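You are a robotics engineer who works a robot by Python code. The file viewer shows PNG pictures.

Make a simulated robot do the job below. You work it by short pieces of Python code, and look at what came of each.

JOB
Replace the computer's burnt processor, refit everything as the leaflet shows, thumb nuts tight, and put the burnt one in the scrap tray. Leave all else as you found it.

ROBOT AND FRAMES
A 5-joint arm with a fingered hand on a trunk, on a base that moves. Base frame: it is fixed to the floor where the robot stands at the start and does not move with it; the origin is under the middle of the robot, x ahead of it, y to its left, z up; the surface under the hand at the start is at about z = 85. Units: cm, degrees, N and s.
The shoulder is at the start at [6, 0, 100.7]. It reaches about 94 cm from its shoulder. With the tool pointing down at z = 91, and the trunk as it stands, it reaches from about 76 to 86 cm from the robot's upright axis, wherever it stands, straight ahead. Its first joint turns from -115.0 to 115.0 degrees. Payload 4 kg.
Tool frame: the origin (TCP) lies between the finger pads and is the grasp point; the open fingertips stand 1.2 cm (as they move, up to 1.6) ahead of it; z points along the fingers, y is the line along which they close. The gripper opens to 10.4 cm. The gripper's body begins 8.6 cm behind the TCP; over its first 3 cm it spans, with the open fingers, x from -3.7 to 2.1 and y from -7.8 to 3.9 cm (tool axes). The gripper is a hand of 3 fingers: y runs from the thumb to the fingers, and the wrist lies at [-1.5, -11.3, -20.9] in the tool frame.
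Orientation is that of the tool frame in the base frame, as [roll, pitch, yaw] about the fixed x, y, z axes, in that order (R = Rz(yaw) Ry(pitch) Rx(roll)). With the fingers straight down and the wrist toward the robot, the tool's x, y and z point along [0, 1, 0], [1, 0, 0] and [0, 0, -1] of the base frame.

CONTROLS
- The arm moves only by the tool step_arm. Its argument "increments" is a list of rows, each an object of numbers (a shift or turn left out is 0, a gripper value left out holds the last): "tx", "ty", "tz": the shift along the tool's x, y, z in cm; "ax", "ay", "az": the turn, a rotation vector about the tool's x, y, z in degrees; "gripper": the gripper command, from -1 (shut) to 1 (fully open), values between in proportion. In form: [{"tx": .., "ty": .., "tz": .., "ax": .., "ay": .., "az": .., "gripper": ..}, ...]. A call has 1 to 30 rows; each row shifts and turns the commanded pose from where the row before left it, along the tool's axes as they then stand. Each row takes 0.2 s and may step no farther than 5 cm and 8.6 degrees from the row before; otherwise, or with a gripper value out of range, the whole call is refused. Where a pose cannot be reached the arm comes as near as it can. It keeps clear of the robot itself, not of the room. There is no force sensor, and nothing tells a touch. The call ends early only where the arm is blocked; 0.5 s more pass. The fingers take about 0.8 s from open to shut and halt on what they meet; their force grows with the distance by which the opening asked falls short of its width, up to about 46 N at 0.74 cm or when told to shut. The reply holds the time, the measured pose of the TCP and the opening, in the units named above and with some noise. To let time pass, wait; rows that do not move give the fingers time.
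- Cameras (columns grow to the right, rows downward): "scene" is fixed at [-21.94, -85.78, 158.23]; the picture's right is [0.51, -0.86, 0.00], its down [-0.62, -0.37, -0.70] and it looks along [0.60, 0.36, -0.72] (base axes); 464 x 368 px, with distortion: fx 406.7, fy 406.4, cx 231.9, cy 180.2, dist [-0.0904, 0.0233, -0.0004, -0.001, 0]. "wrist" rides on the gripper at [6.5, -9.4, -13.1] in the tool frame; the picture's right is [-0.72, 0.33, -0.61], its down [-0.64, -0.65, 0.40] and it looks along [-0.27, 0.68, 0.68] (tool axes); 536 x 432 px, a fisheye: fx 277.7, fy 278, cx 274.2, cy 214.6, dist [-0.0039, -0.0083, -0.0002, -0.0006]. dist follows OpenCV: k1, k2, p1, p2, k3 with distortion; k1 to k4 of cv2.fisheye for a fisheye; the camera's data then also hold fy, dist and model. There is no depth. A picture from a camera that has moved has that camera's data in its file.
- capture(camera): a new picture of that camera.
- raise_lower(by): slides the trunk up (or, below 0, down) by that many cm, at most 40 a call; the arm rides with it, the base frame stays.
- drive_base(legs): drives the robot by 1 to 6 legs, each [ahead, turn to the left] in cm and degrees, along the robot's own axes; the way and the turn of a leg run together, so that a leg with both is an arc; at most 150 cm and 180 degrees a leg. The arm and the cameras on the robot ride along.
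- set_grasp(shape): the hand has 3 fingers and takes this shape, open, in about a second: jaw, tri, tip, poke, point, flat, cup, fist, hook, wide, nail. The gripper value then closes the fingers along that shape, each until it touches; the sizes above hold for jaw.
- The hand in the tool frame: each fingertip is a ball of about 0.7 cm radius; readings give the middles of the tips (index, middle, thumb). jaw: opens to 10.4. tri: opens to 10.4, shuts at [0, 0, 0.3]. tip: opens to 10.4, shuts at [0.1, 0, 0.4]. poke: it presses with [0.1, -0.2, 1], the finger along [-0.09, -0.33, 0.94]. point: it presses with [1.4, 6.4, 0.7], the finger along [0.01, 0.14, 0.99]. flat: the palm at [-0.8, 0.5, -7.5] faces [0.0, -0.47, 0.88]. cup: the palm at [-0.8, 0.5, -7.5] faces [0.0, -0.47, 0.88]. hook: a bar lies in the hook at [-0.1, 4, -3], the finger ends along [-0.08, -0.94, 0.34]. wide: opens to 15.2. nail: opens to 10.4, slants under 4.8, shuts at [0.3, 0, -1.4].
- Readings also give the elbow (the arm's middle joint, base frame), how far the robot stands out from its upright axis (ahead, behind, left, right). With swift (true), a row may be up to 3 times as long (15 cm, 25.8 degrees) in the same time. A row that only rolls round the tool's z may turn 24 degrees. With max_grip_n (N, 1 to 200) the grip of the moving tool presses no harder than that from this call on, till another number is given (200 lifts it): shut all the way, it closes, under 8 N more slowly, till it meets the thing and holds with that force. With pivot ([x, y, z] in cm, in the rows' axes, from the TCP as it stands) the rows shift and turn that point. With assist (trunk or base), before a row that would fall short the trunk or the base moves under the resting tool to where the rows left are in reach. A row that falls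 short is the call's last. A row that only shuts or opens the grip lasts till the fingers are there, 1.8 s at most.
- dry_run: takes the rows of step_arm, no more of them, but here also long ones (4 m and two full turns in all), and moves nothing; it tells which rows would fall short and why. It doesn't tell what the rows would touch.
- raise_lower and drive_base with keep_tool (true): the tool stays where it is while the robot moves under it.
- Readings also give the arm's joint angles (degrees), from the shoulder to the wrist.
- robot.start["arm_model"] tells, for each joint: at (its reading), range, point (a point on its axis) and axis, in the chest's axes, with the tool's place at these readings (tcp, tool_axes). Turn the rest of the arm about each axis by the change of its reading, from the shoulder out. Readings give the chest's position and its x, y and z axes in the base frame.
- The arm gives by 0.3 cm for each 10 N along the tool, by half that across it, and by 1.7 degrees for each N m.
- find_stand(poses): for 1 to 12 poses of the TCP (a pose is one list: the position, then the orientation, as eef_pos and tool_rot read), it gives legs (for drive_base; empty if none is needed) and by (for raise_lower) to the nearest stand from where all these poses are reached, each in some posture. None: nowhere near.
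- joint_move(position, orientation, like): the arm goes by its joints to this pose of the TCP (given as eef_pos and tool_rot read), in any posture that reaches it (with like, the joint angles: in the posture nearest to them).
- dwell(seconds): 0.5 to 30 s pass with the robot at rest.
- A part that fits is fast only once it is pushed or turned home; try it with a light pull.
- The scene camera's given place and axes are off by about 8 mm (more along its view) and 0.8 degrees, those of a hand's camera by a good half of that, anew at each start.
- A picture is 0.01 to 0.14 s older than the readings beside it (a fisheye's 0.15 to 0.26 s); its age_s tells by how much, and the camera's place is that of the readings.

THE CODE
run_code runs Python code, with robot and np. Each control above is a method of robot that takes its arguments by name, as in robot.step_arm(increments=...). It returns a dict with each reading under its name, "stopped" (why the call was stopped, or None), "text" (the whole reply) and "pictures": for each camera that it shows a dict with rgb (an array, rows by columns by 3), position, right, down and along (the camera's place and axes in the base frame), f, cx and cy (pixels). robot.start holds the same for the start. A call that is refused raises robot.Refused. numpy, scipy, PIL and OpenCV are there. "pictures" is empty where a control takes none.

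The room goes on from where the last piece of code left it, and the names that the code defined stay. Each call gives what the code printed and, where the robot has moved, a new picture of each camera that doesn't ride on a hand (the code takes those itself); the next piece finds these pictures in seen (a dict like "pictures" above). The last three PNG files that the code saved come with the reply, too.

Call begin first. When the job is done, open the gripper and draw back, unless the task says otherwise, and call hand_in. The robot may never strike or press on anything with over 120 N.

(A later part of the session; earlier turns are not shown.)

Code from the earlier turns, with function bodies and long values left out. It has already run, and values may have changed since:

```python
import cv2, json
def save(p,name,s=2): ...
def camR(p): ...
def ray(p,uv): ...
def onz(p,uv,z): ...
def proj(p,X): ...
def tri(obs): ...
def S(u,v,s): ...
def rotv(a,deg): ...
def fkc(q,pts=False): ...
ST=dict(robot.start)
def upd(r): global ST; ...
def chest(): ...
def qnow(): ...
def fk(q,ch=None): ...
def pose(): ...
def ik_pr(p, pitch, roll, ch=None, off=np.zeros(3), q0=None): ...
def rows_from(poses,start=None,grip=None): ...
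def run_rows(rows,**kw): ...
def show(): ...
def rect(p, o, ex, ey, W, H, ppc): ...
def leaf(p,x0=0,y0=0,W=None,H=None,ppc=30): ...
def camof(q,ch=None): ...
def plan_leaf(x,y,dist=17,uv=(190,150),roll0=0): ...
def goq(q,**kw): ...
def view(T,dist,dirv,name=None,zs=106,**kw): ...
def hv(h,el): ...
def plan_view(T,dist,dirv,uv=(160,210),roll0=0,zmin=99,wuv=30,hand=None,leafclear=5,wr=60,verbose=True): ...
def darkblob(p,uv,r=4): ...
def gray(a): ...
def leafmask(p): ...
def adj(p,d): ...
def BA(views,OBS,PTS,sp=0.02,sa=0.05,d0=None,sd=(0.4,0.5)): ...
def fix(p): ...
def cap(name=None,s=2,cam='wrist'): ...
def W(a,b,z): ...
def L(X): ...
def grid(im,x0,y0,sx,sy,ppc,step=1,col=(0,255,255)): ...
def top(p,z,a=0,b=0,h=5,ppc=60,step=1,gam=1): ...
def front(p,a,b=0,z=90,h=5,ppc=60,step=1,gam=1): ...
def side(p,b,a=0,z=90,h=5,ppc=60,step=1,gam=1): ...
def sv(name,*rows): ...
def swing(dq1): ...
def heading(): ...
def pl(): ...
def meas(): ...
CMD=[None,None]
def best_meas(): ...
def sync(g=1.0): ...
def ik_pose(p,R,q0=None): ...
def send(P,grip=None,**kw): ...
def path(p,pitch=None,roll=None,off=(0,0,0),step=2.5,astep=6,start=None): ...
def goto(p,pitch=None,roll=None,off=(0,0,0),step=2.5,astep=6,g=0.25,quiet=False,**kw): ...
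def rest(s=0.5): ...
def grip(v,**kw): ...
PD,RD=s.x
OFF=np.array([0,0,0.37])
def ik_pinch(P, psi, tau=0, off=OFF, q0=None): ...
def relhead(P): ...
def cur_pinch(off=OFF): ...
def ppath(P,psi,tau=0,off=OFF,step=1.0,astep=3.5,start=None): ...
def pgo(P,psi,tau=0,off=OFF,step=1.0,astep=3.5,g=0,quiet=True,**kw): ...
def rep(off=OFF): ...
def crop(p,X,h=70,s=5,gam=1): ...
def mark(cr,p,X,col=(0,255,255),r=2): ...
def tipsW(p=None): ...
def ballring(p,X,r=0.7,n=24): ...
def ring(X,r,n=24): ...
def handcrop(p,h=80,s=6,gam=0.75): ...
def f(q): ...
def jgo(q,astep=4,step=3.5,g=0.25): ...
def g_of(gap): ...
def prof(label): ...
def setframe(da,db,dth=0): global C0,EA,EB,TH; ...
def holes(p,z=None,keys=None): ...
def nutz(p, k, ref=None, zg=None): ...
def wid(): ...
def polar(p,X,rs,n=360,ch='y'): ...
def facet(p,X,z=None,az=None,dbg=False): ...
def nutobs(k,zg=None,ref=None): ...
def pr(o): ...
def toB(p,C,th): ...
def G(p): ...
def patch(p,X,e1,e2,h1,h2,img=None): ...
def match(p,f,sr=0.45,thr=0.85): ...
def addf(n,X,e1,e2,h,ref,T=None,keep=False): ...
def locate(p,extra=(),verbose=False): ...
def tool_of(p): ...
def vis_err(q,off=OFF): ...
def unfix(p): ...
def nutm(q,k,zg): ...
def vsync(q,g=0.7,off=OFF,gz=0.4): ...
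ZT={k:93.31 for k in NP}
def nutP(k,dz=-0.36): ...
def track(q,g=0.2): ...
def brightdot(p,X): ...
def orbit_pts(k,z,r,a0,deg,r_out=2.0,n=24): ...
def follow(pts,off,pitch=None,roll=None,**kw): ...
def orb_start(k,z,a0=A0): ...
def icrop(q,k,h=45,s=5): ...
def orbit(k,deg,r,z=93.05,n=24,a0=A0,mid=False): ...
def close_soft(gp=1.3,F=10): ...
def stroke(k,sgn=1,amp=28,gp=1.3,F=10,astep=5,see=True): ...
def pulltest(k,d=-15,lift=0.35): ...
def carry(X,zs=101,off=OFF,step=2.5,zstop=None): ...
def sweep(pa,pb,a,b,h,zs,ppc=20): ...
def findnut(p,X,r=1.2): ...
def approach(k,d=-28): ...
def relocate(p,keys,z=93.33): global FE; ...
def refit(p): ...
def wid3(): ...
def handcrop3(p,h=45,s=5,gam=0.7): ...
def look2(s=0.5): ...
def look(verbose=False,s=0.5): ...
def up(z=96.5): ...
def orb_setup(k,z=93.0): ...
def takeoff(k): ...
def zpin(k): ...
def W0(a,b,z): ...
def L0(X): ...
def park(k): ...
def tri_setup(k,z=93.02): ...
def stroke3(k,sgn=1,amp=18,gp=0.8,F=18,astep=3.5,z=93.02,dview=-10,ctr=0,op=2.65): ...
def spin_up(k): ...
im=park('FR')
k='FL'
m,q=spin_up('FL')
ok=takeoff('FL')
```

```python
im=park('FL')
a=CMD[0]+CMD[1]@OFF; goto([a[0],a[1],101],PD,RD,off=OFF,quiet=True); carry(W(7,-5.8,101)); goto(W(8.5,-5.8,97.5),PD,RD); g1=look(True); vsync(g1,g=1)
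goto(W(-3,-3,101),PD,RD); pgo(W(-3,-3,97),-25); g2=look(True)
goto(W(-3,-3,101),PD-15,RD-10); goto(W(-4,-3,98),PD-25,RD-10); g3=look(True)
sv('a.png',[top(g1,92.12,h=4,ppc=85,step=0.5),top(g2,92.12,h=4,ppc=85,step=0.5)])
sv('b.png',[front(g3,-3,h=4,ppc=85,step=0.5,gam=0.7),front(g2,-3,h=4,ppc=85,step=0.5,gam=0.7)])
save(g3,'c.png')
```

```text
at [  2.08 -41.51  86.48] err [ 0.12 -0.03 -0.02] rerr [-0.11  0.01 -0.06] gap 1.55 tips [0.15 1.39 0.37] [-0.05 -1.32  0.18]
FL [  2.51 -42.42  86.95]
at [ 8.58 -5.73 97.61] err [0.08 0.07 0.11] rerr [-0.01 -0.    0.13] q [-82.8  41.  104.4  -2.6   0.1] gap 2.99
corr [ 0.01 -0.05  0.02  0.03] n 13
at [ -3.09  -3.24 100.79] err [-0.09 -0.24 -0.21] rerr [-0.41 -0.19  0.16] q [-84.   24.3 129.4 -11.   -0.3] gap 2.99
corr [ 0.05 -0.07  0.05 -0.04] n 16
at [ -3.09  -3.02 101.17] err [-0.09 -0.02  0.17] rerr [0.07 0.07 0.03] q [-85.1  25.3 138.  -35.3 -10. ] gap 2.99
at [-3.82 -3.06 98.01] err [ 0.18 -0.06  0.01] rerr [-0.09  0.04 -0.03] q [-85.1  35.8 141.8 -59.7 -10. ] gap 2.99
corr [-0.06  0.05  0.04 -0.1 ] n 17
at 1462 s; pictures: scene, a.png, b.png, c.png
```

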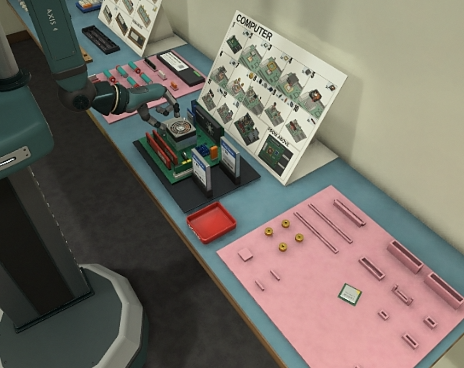

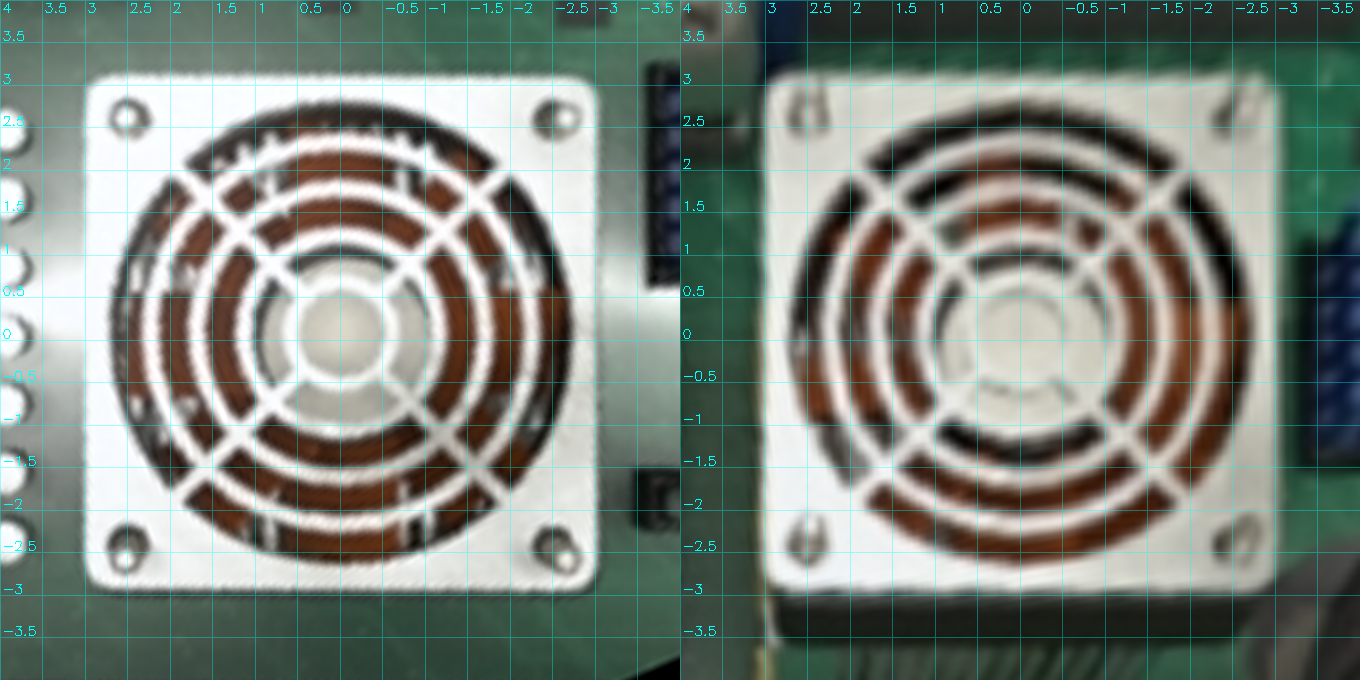

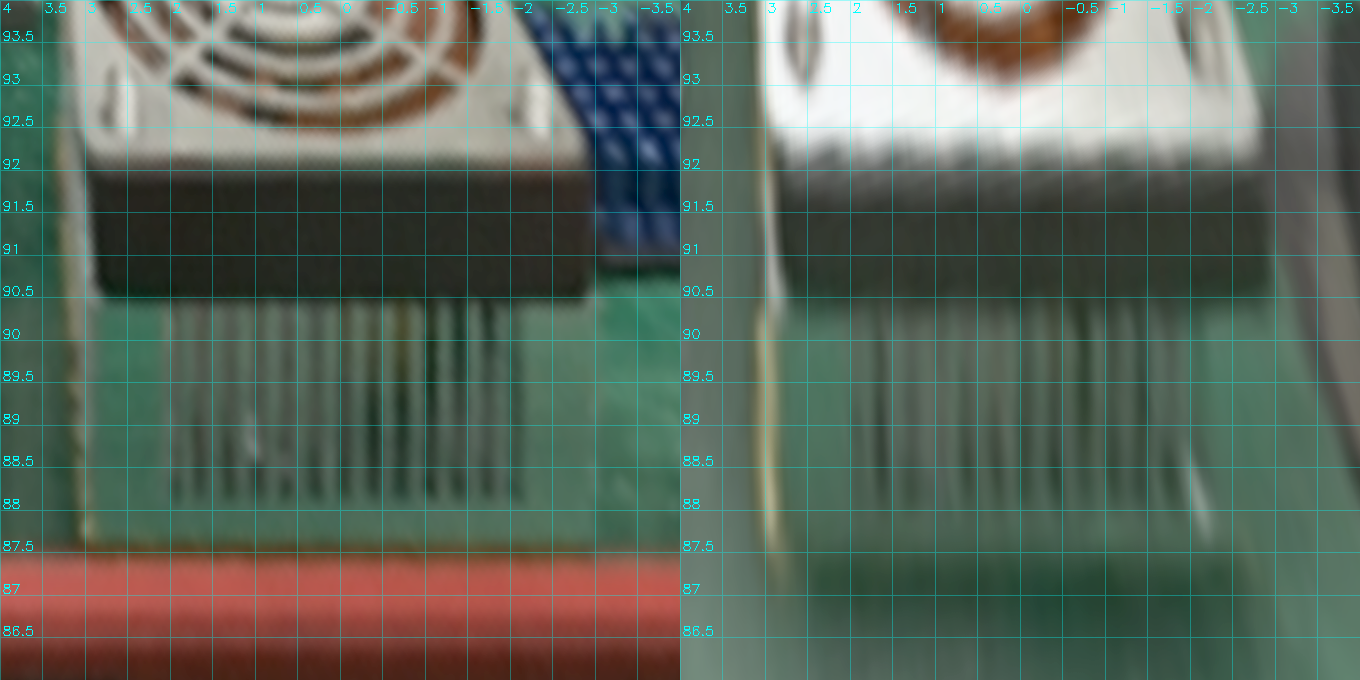

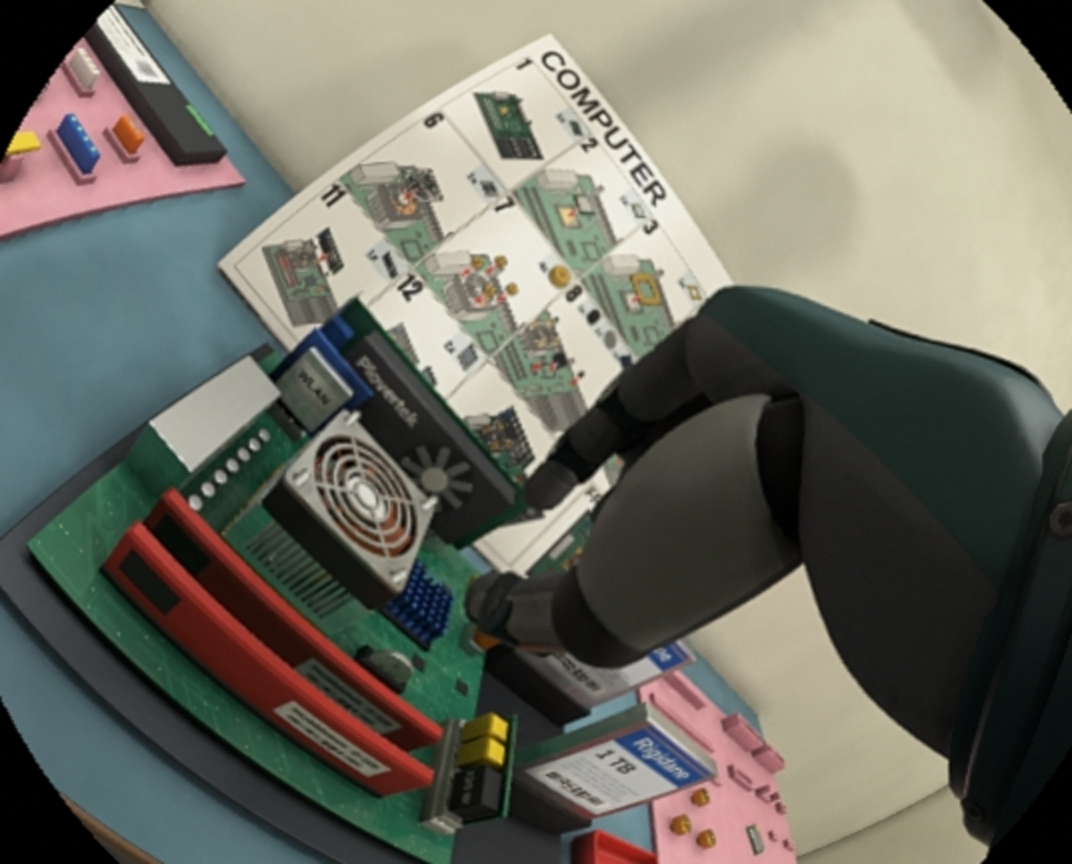

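```python
goto(W(0,0,101),PD,RD,off=OFF); upd(robot.set_grasp(shape='tri')); grip(g_of(8.0),max_grip_n=15); grip(g_of(6.8)); rest(); print(ST['fingertips'],relhead(W(0,0,90)))
pgo(W(0,0,96),0); q=look(True); print(vsync(q,g=1,gz=0.7)); track(q,0.4)
pgo(W(0.05,0,93.5),0); q=look(True); print(vsync(q)); ims=[handcrop3(q,110,3)]
pgo(W(0.05,0,91.3),0,step=0.5); q=look(True); print(vis_err(q),ST['fingertips']); ims.append(handcrop3(q,110,3))
sv('a.png',ims)
```

```text
at [ -0.07  -0.12 101.15] err [-0.07 -0.12  0.15] rerr [ 0.19 -0.19 -0.16] q [-87.9  26.3 123.3  -6.4  -0.4] gap 2.99
[[0.81, 4.09, 0.3], [-0.93, 4.08, 0.41], [0.03, -4.27, 0.32]] -1.6703272674843035
corr [ 0.02  0.01 -0.    0.08] n 15
[-0.23 -0.06  0.  ]
corr [ 0.12  0.04  0.02 -0.08] n 13
[ 0.19  0.01 -0.01]
corr [ 0.02  0.02 -0.02 -0.  ] n 13
[-0.07  0.06 -0.03] [[0.81, 4.09, 0.3], [-0.93, 4.08, 0.41], [0.03, -4.27, 0.32]]
at 1473 s; pictures: scene, a.png
```

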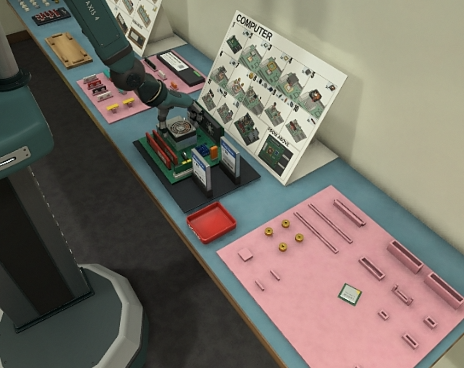

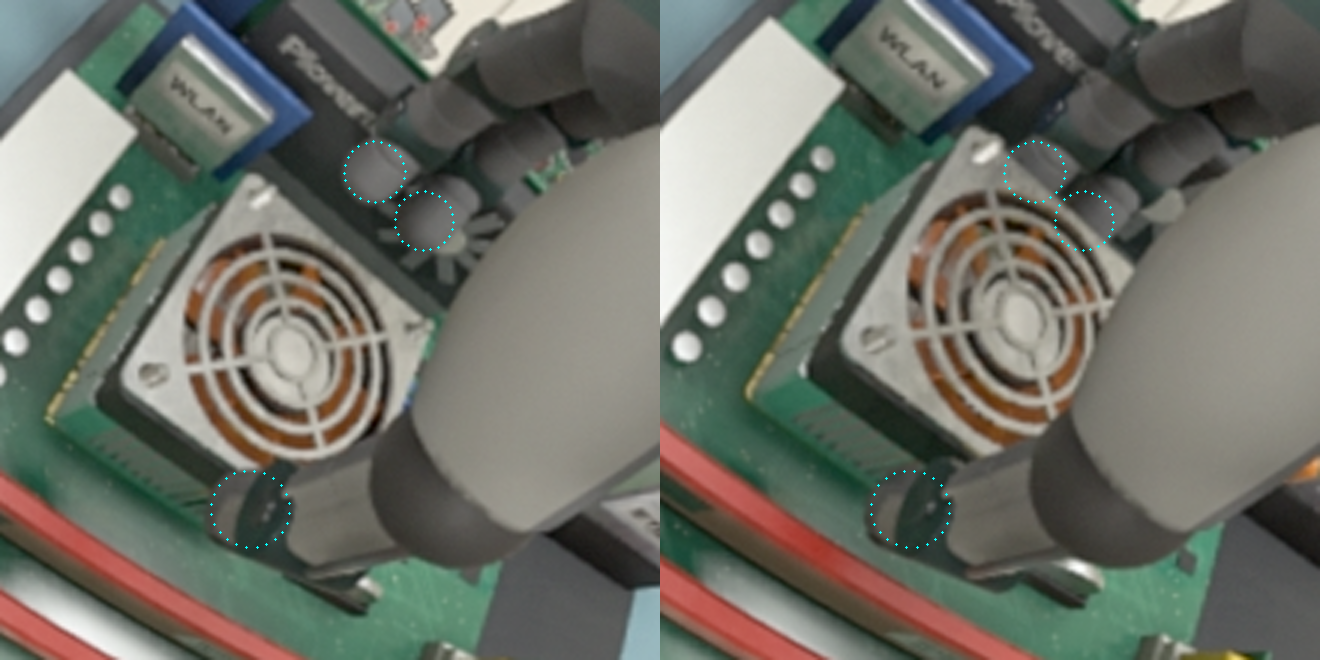

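```python
pgo(W(0.1,0,89.8),0,step=0.5); q=look(True); print(vis_err(q),ST['fingertips']); ims=[handcrop3(q,110,3)]
grip(g_of(5.4),max_grip_n=15); q=look(True); print(vis_err(q),ST['fingertips'],wid3()); ims.append(handcrop3(q,110,3)); hs0=q
pgo(W(0.1,0,90.4),0,step=0.15); q=look(True); print(vis_err(q),ST['fingertips'],wid3()); ims.append(handcrop3(q,110,3))
ims.append(cv2.resize(front(q,-3,z=90,h=4,ppc=85,step=0.5,gam=0.7),(660,660)))
sv('a.png',ims[:2],ims[2:])
```

```text
corr [-0.04  0.01 -0.02 -0.12] n 14
[-0.15  0.11  0.06] [[0.81, 4.09, 0.3], [-0.93, 4.08, 0.41], [0.03, -4.27, 0.32]]
corr [-0.02  0.02 -0.01 -0.17] n 13
[-0.14  0.15  0.05] [[0.79, 3.56, 0.43], [-0.88, 3.67, 0.45], [0.04, -3.47, 0.37]] 5.69
corr [ 0.03  0.09  0.04 -0.08] n 13
[-0.11  0.19  0.07] [[0.89, 3.66, 0.42], [-0.88, 3.67, 0.45], [0.07, -3.48, 0.27]] 5.74
at 1478 s; pictures: scene, a.png
```

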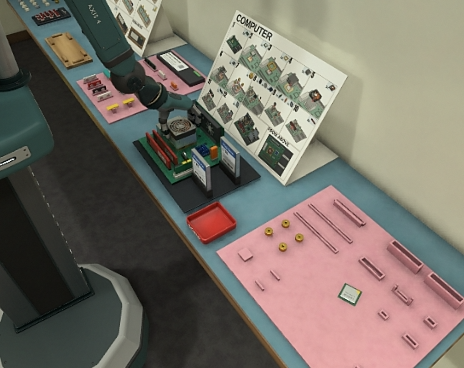

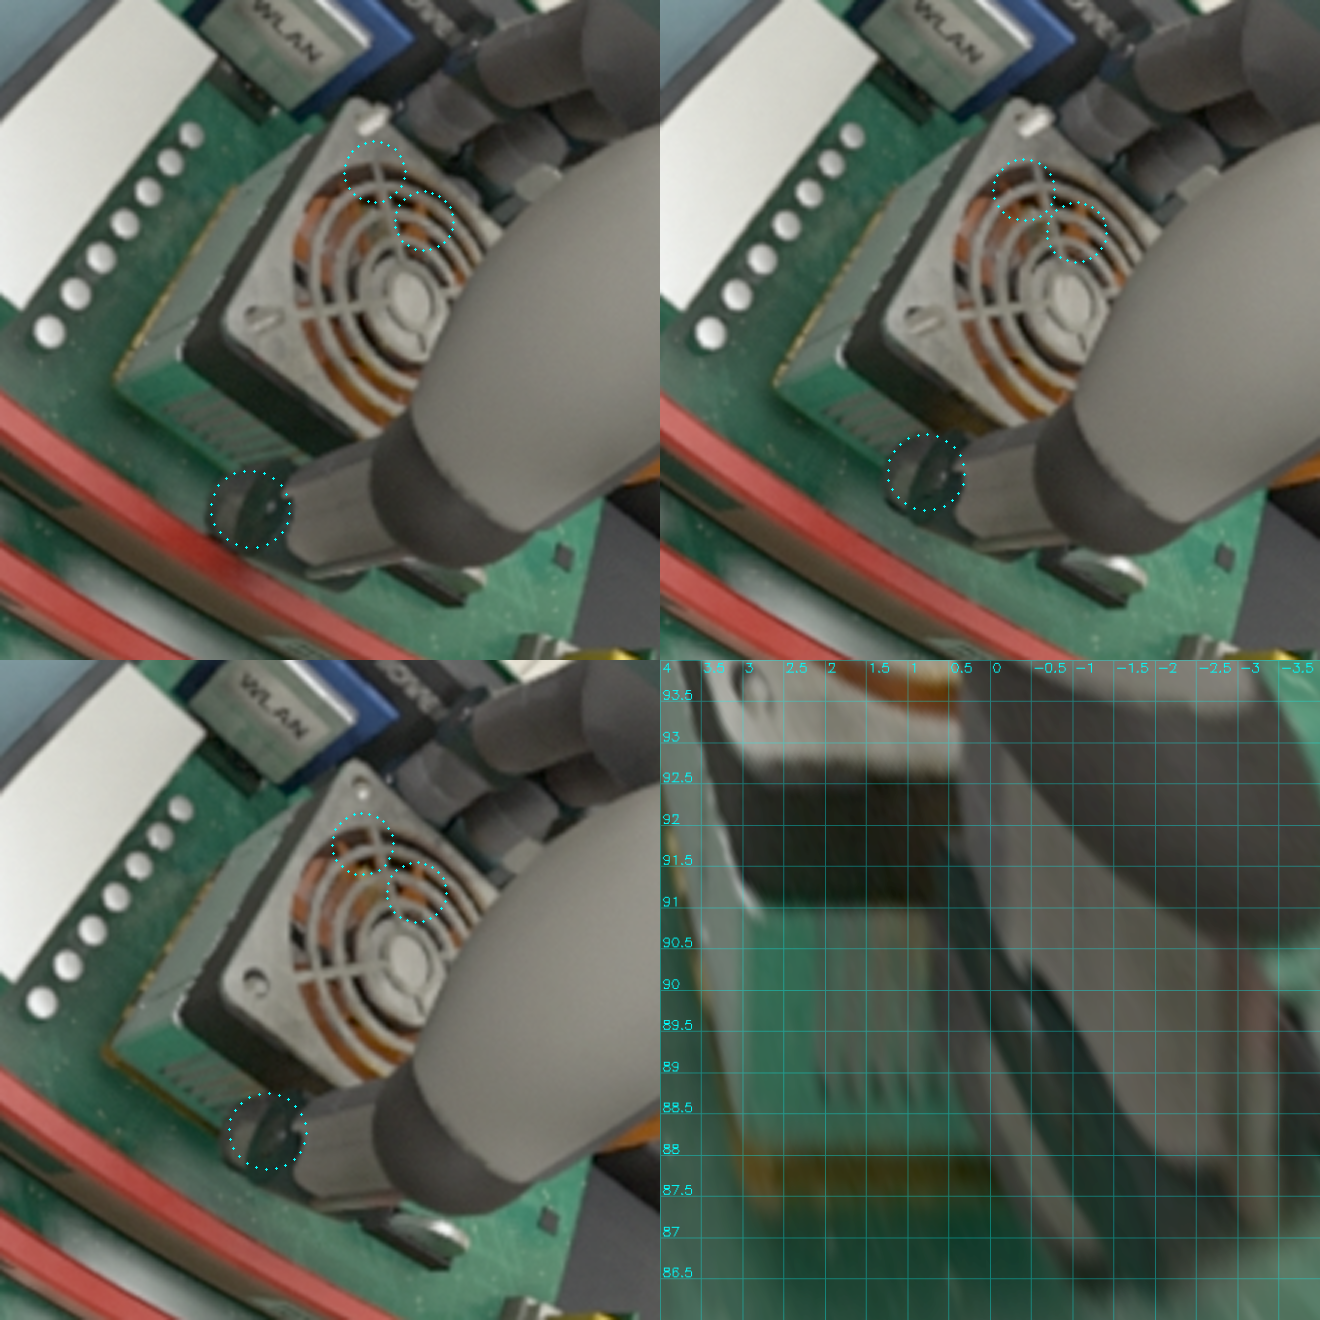

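```python
ims=[]
for z in(91.5,93,94.5,95.6,97):
    pgo(W(0.1,0,z),0,step=0.2); q=look(); e=vis_err(q); print(z,e,q['corr'][:3],wid3()); ims.append(handcrop3(q,110,2))
    if z==95.6: hs1=q
    if abs(e[2])>0.3: break
hs2=q
while len(ims)<6: ims.append(ims[-1]*0)
sv('a.png',ims[:3],ims[3:])
```

```text
91.5 [-0.07  0.18  0.08] [-0.01  0.01 -0.03] 5.67
93 [-0.14  0.22  0.12] [-0.03  0.13 -0.04] 5.77
94.5 [-0.13  0.16  0.15] [ 0.03 -0.06 -0.04] 5.79
95.6 [-0.09  0.28  0.16] [-0.02  0.01 -0.06] 5.79
97 [-0.02  0.27  0.16] [ 0.03 -0.06 -0.08] 5.71
at 1490 s; pictures: scene, a.png
```

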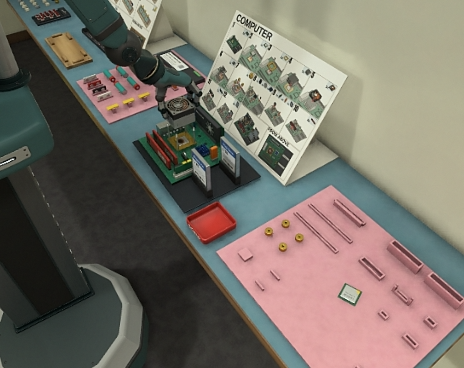

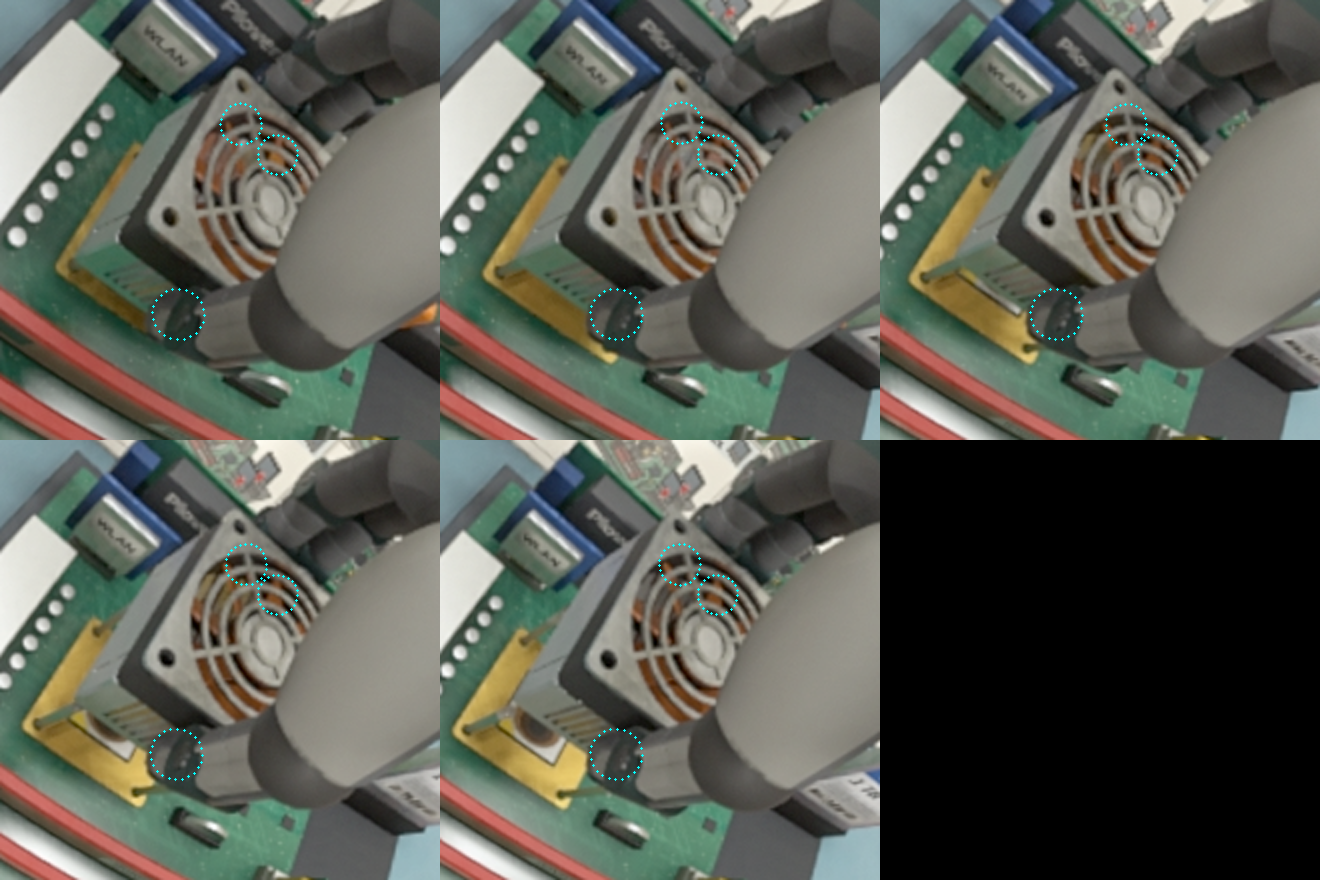

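```python
vsync(hs2,g=1,gz=1)
qh,_=ik_pose(*CMD); PH_,RH_=qh[1:4].sum(),qh[4]; print(PH_,RH_)
XS=W0(5.2,-28.3,0)
a=CMD[0]+CMD[1]@OFF; goto([a[0],a[1],101.5],off=OFF,step=0.8,g=0,quiet=True)
goto(XS+[0,0,101.5],off=OFF,step=1.2,astep=2,quiet=True); goto(XS+[0,0,90],off=OFF,step=1.0); rest(); p=cap('a.png')
```

```text
142.99553706103998 -1.5808935913277304
at [  5.04 -27.62  89.62] err [ 0.19 -0.11 -0.38] rerr [ 0.03 -0.2  -0.3 ] q [-62.2  53.7  95.2  -5.9  -1.9] gap 5.52
at 1500 s; pictures: scene, a.png
```

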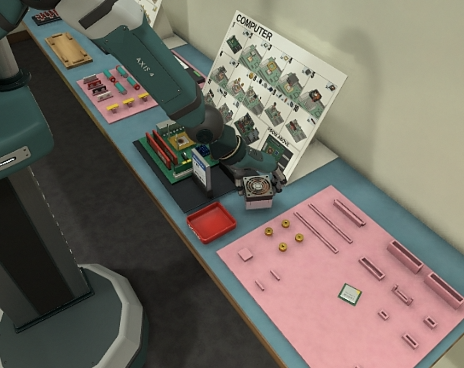

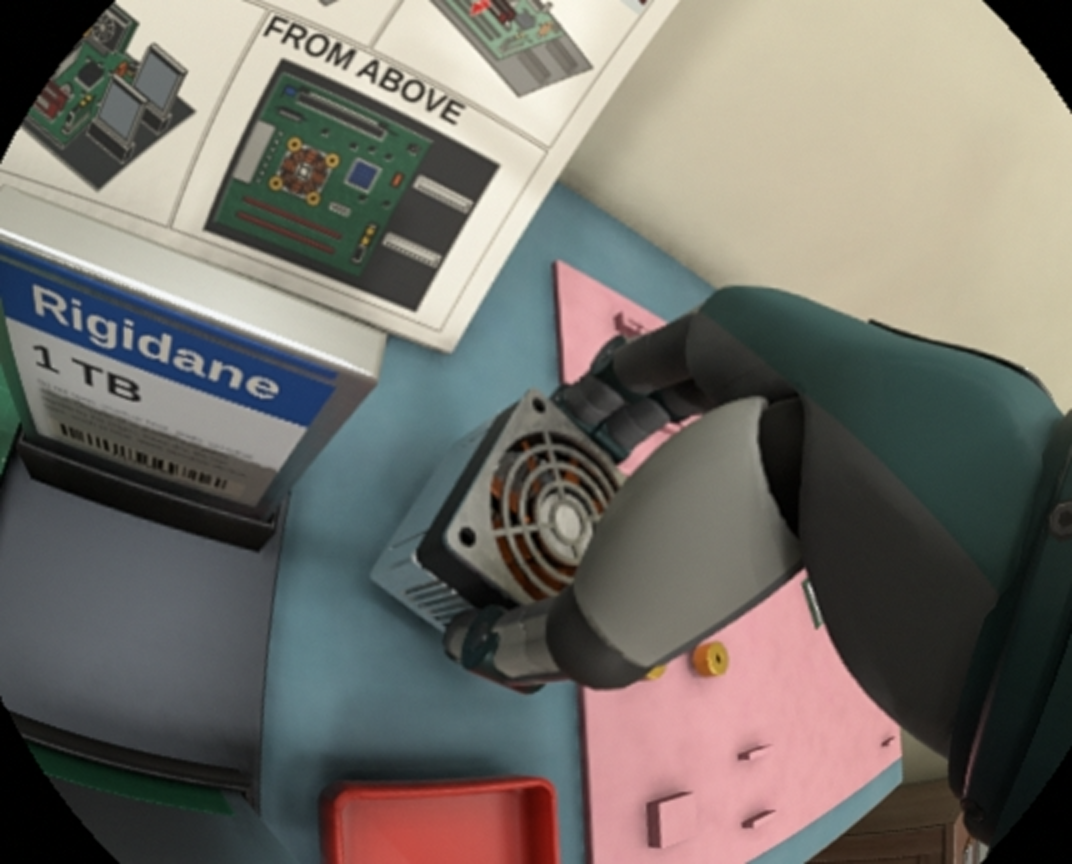

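```python
def zmeas(off=OFF):
    p=cap(); a,R=pose(); c,Rc=tool_of(p); f,Rf=fk(qnow())
    return np.mean([a+R@off,c+Rc@off,f+Rf@off],0),p
def msync(g=0.7,off=OFF):
    rest(); X,p=zmeas(off); e=X-CMD[0]-CMD[1]@off; CMD[0]=CMD[0]+g*e; return p
msync()
for z in(88.6,88.2,88.0,87.85,87.7,87.55,87.4):
    goto(XS+[0,0,z],off=OFF,step=0.3,g=0,quiet=True); rest(); X,p=zmeas(); lag=X[2]-z; print(z,round(lag,2),ST['fingertips'])
    if lag>0.17: break
save(p,'a.png')
```

```text
88.6 0.07 [[0.93, 3.52, 0.42], [-0.89, 3.62, 0.42], [0.12, -3.49, 0.24]]
88.2 0.12 [[0.93, 3.52, 0.42], [-0.89, 3.62, 0.42], [0.12, -3.49, 0.24]]
88.0 0.05 [[0.93, 3.52, 0.42], [-0.89, 3.62, 0.42], [0.12, -3.49, 0.24]]
87.85 0.06 [[0.93, 3.52, 0.42], [-0.89, 3.62, 0.42], [0.12, -3.49, 0.24]]
87.7 -0.0 [[0.93, 3.52, 0.42], [-0.89, 3.62, 0.42], [0.12, -3.49, 0.24]]
87.55 0.06 [[0.93, 3.52, 0.42], [-0.89, 3.62, 0.42], [0.12, -3.49, 0.24]]
87.4 0.1 [[0.93, 3.52, 0.42], [-0.84, 3.53, 0.42], [0.12, -3.49, 0.24]]
at 1509 s; pictures: scene, a.png
```

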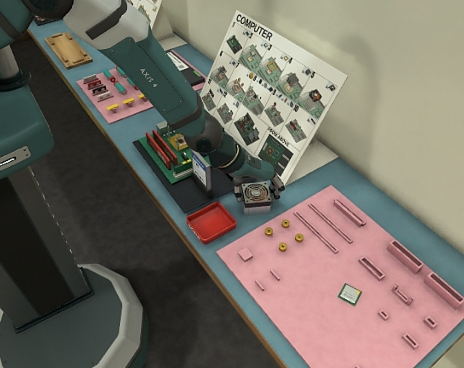

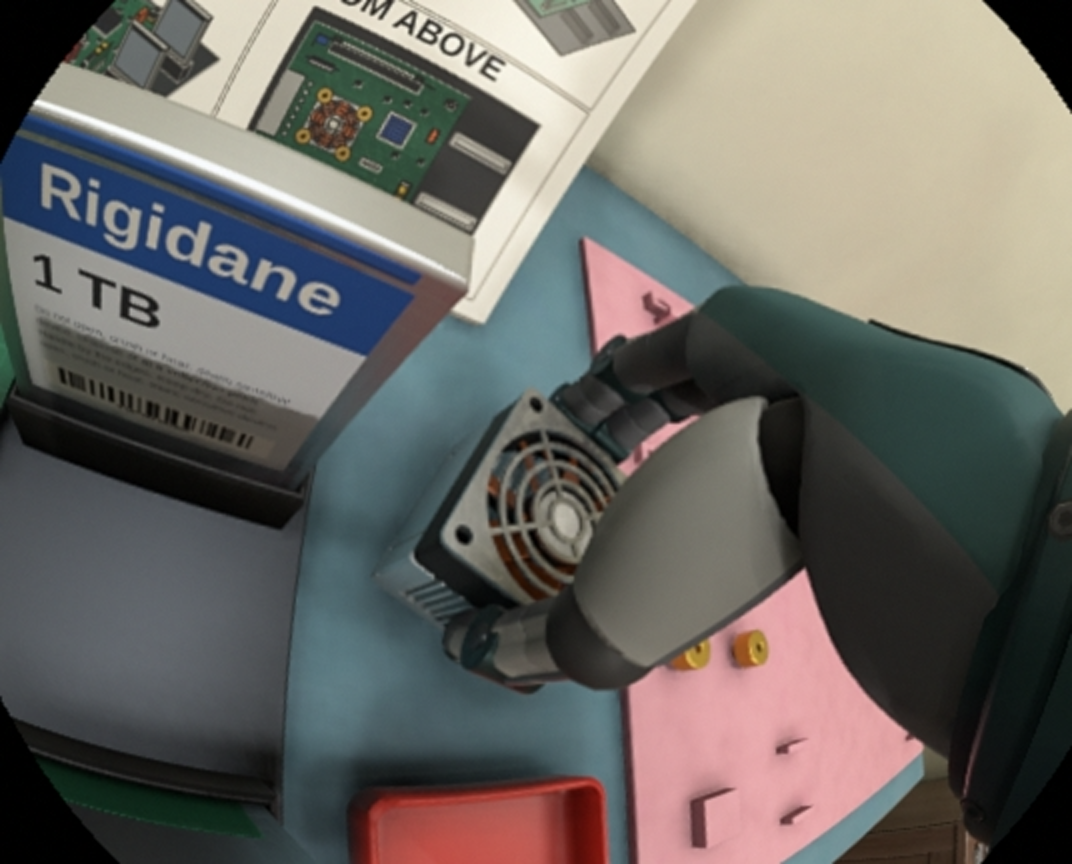

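```python
z=87.25; goto(XS+[0,0,z],off=OFF,step=0.3,g=0,quiet=True); rest(); X,p=zmeas(); print(X[2]-z,ST['fingertips']); ims=[crop(p,X,100,3)[0]]
goto(XS+[0,0,87.35],off=OFF,step=0.3,g=0,quiet=True)
grip(g_of(6.2),max_grip_n=15); grip(g_of(7.0)); rest(); X,p=zmeas(); ims.append(crop(p,X,100,3)[0]); hs_rel=p; XSrel=X; print(L0(X))
goto(XS+[0,0,95],off=OFF,step=0.8,quiet=True); goto(XS+[0,0,101],off=OFF,quiet=True)
goto(W(7,-5.8,101),PD,RD,quiet=True); goto(W(8.5,-5.8,97),PD,RD); f1=look(True); vsync(f1,g=1)
goto(W(-2,-2,99),PD,RD,quiet=True); pgo(W(-2,-2,95),-20); f2=look(True)
goto(W(0,0,99),PD,RD,quiet=True); goto(W(0,0,95),PD,RD,quiet=True); f3=look(True)
sv('a.png',ims)
sv('b.png',[top(f1,87.55,h=4,ppc=85,step=0.5),top(f2,87.55,h=4,ppc=85,step=0.5)])
save(f3,'c.png')
```

```text
0.18617066394148196 [[0.93, 3.52, 0.42], [-0.84, 3.53, 0.42], [0.12, -3.49, 0.24]]
[  5.23 -28.31  87.42]
at [ 8.54 -5.8  97.24] err [0.04 0.   0.24] rerr [-0.21  0.02  0.09] q [-82.7  41.5 104.4  -3.    0. ] gap 7.0
corr [-0.04  0.04  0.01 -0.06] n 14
corr [ 0.03 -0.01  0.02  0.02] n 17
corr [ 0.05 -0.04 -0.1  -0.  ] n 15
at 1525 s; pictures: scene, a.png, b.png, c.png
```

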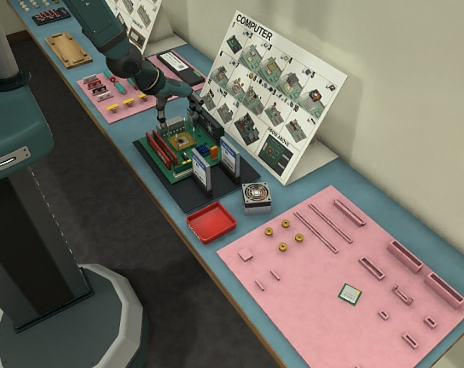

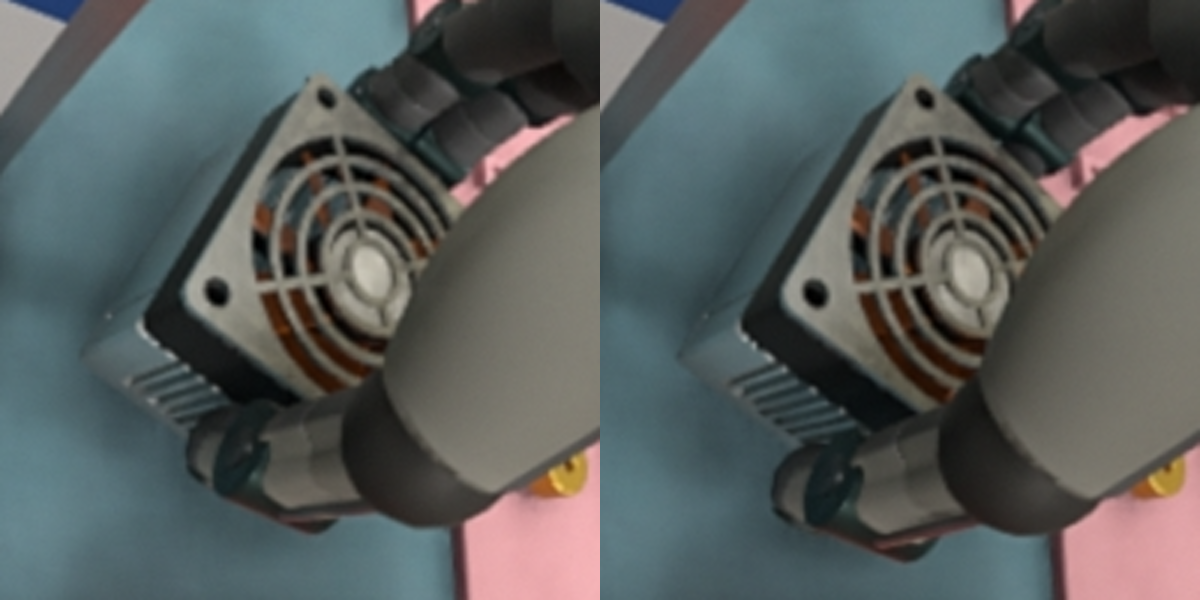

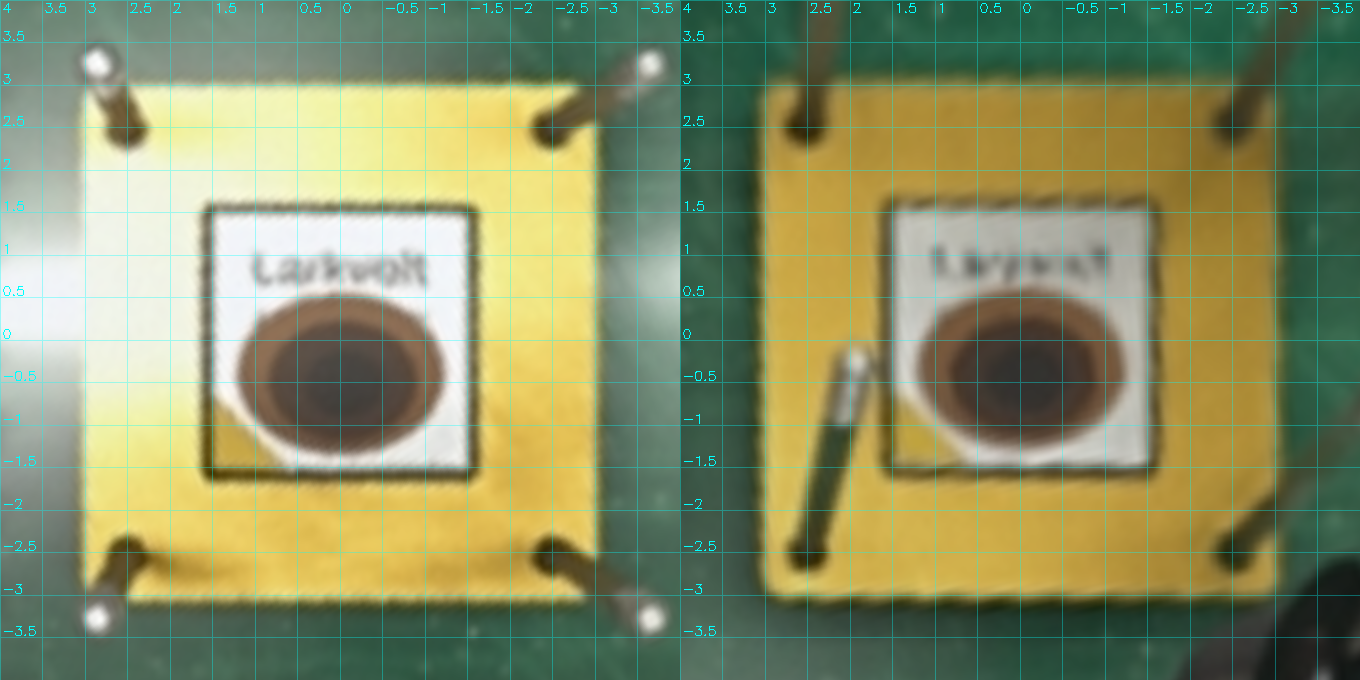

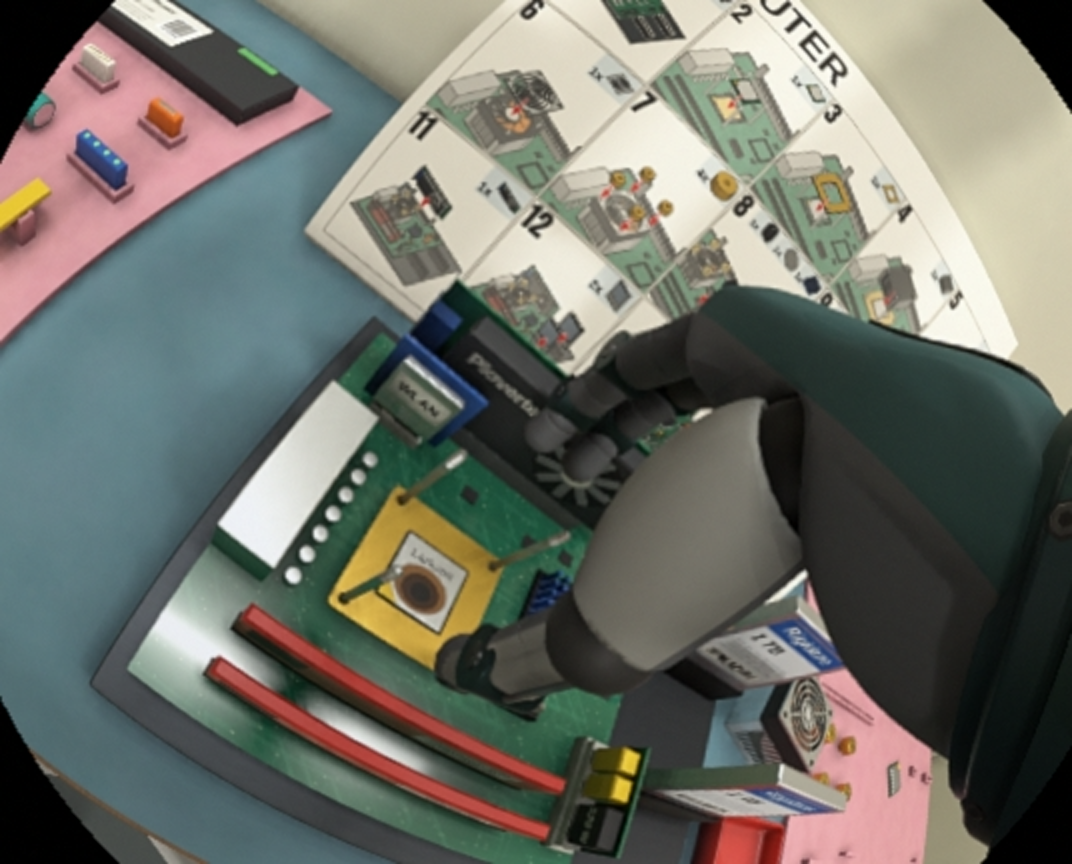

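```python
def blobs(p,z,pts,r=4): return [darkblob(p,proj(p,W(a,b,z))[0],r) for a,b in pts]
zs=np.arange(87.2,88,0.02)
print('lid',[sweep(a,b,0,0,1.3,zs,40) for a,b in((f1,f2),(f1,f3))])
print('edgeL',[sweep(a,b,0,3,0.6,zs,40) for a,b in((f1,f2),(f1,f3))],'edgeF',[sweep(a,b,3,0.5,0.6,zs,40) for a,b in((f1,f2),(f1,f3))])
zs=np.arange(89.8,91,0.02); print('ram',[sweep(a,b,-5.6,5.3,0.7,zs,40) for a,b in((f1,f2),(f1,f3),(f2,f3))])
sv('a.png',[top(f1,90.4,-4.5,2,h=4,ppc=80,step=0.5),top(f3,90.4,-4.5,2,h=4,ppc=80,step=0.5)],[front(f3,-3.03,1,87.5,h=2,ppc=160,step=0.25,gam=0.7),front(g3,-5.9,2,90,h=4,ppc=80,step=0.5,gam=0.7)])
```

```text
lid [(np.float64(87.7), 0.96), (np.float64(87.72), 0.9)]
edgeL [(np.float64(87.44), 0.45), (np.float64(87.58), 0.45)] edgeF [(np.float64(87.64), 0.97), (np.float64(87.66), 0.97)]
ram [(np.float64(90.54), 0.0), (np.float64(90.64), 0.01), (np.float64(90.98), 0.55)]
at 1525 s; pictures: a.png
```

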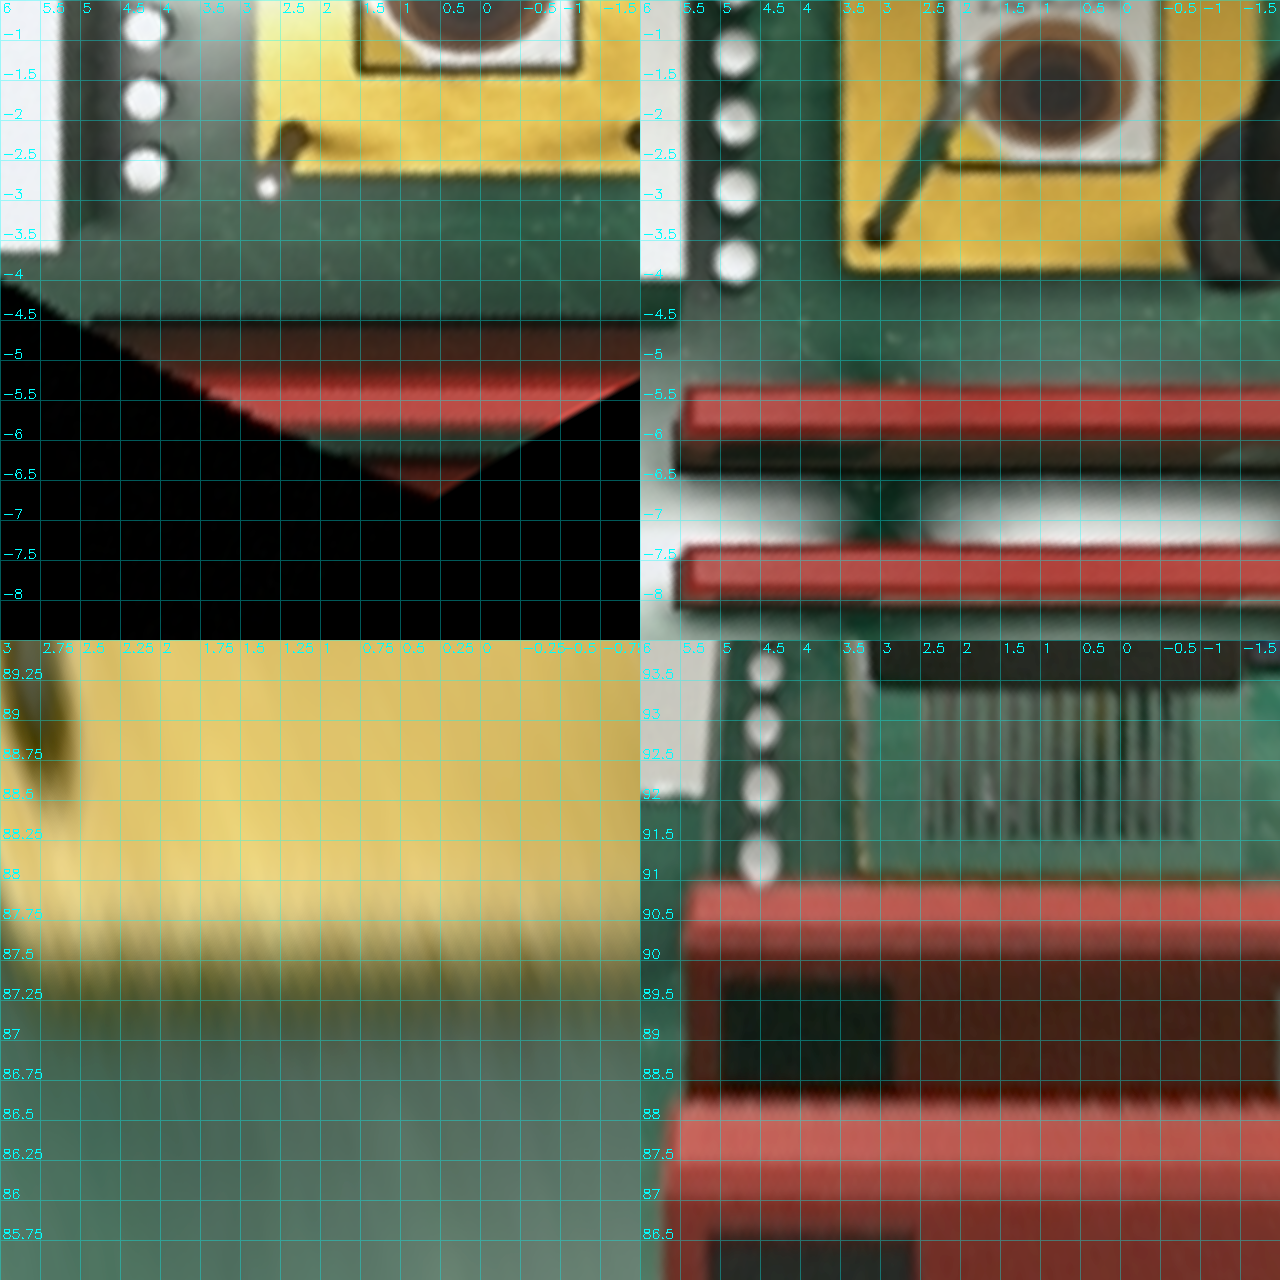

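```python
grip(g_of(7.0),max_grip_n=8); grip(g_of(6.35)); rest(); print(ST['fingertips'])
pgo(W(0.2,0,93),0); q=look(True); print(vsync(q,g=1,gz=0.7)); ims=[]
for z in(91,89.6,88.6):
    pgo(W(0.2,0,z),0,step=0.5); q=look(); print(z,vis_err(q),q['corr'][:3],ST['fingertips']); vsync(q,g=0.5,gz=0.3); ims.append(handcrop3(q,110,3))
ims.append(crop(q,W(-4.5,0,89),41,8,0.7)[0]); ims[-1]=cv2.resize(ims[-1],(660,660))
sv('a.png',ims[:2],ims[2:])
```

```text
[[0.85, 3.91, 0.41], [-0.88, 3.83, 0.32], [0.01, -3.99, 0.35]]
corr [ 0.03  0.05 -0.   -0.02] n 14
[-0.05  0.21  0.01]
91 [-0.04  0.02  0.13] [ 0.03  0.02 -0.09] [[0.85, 3.91, 0.41], [-0.88, 3.83, 0.32], [0.01, -3.99, 0.35]]
89.6 [ 0.1  -0.04  0.12] [ 0.04  0.07 -0.04] [[0.85, 3.91, 0.41], [-0.88, 3.83, 0.32], [0.01, -3.99, 0.35]]
88.6 [ 0.03 -0.07 -0.01] [ 0.09 -0.02  0.04] [[0.85, 3.91, 0.41], [-0.88, 3.83, 0.32], [0.01, -3.99, 0.35]]
at 1533 s; pictures: scene, a.png
```

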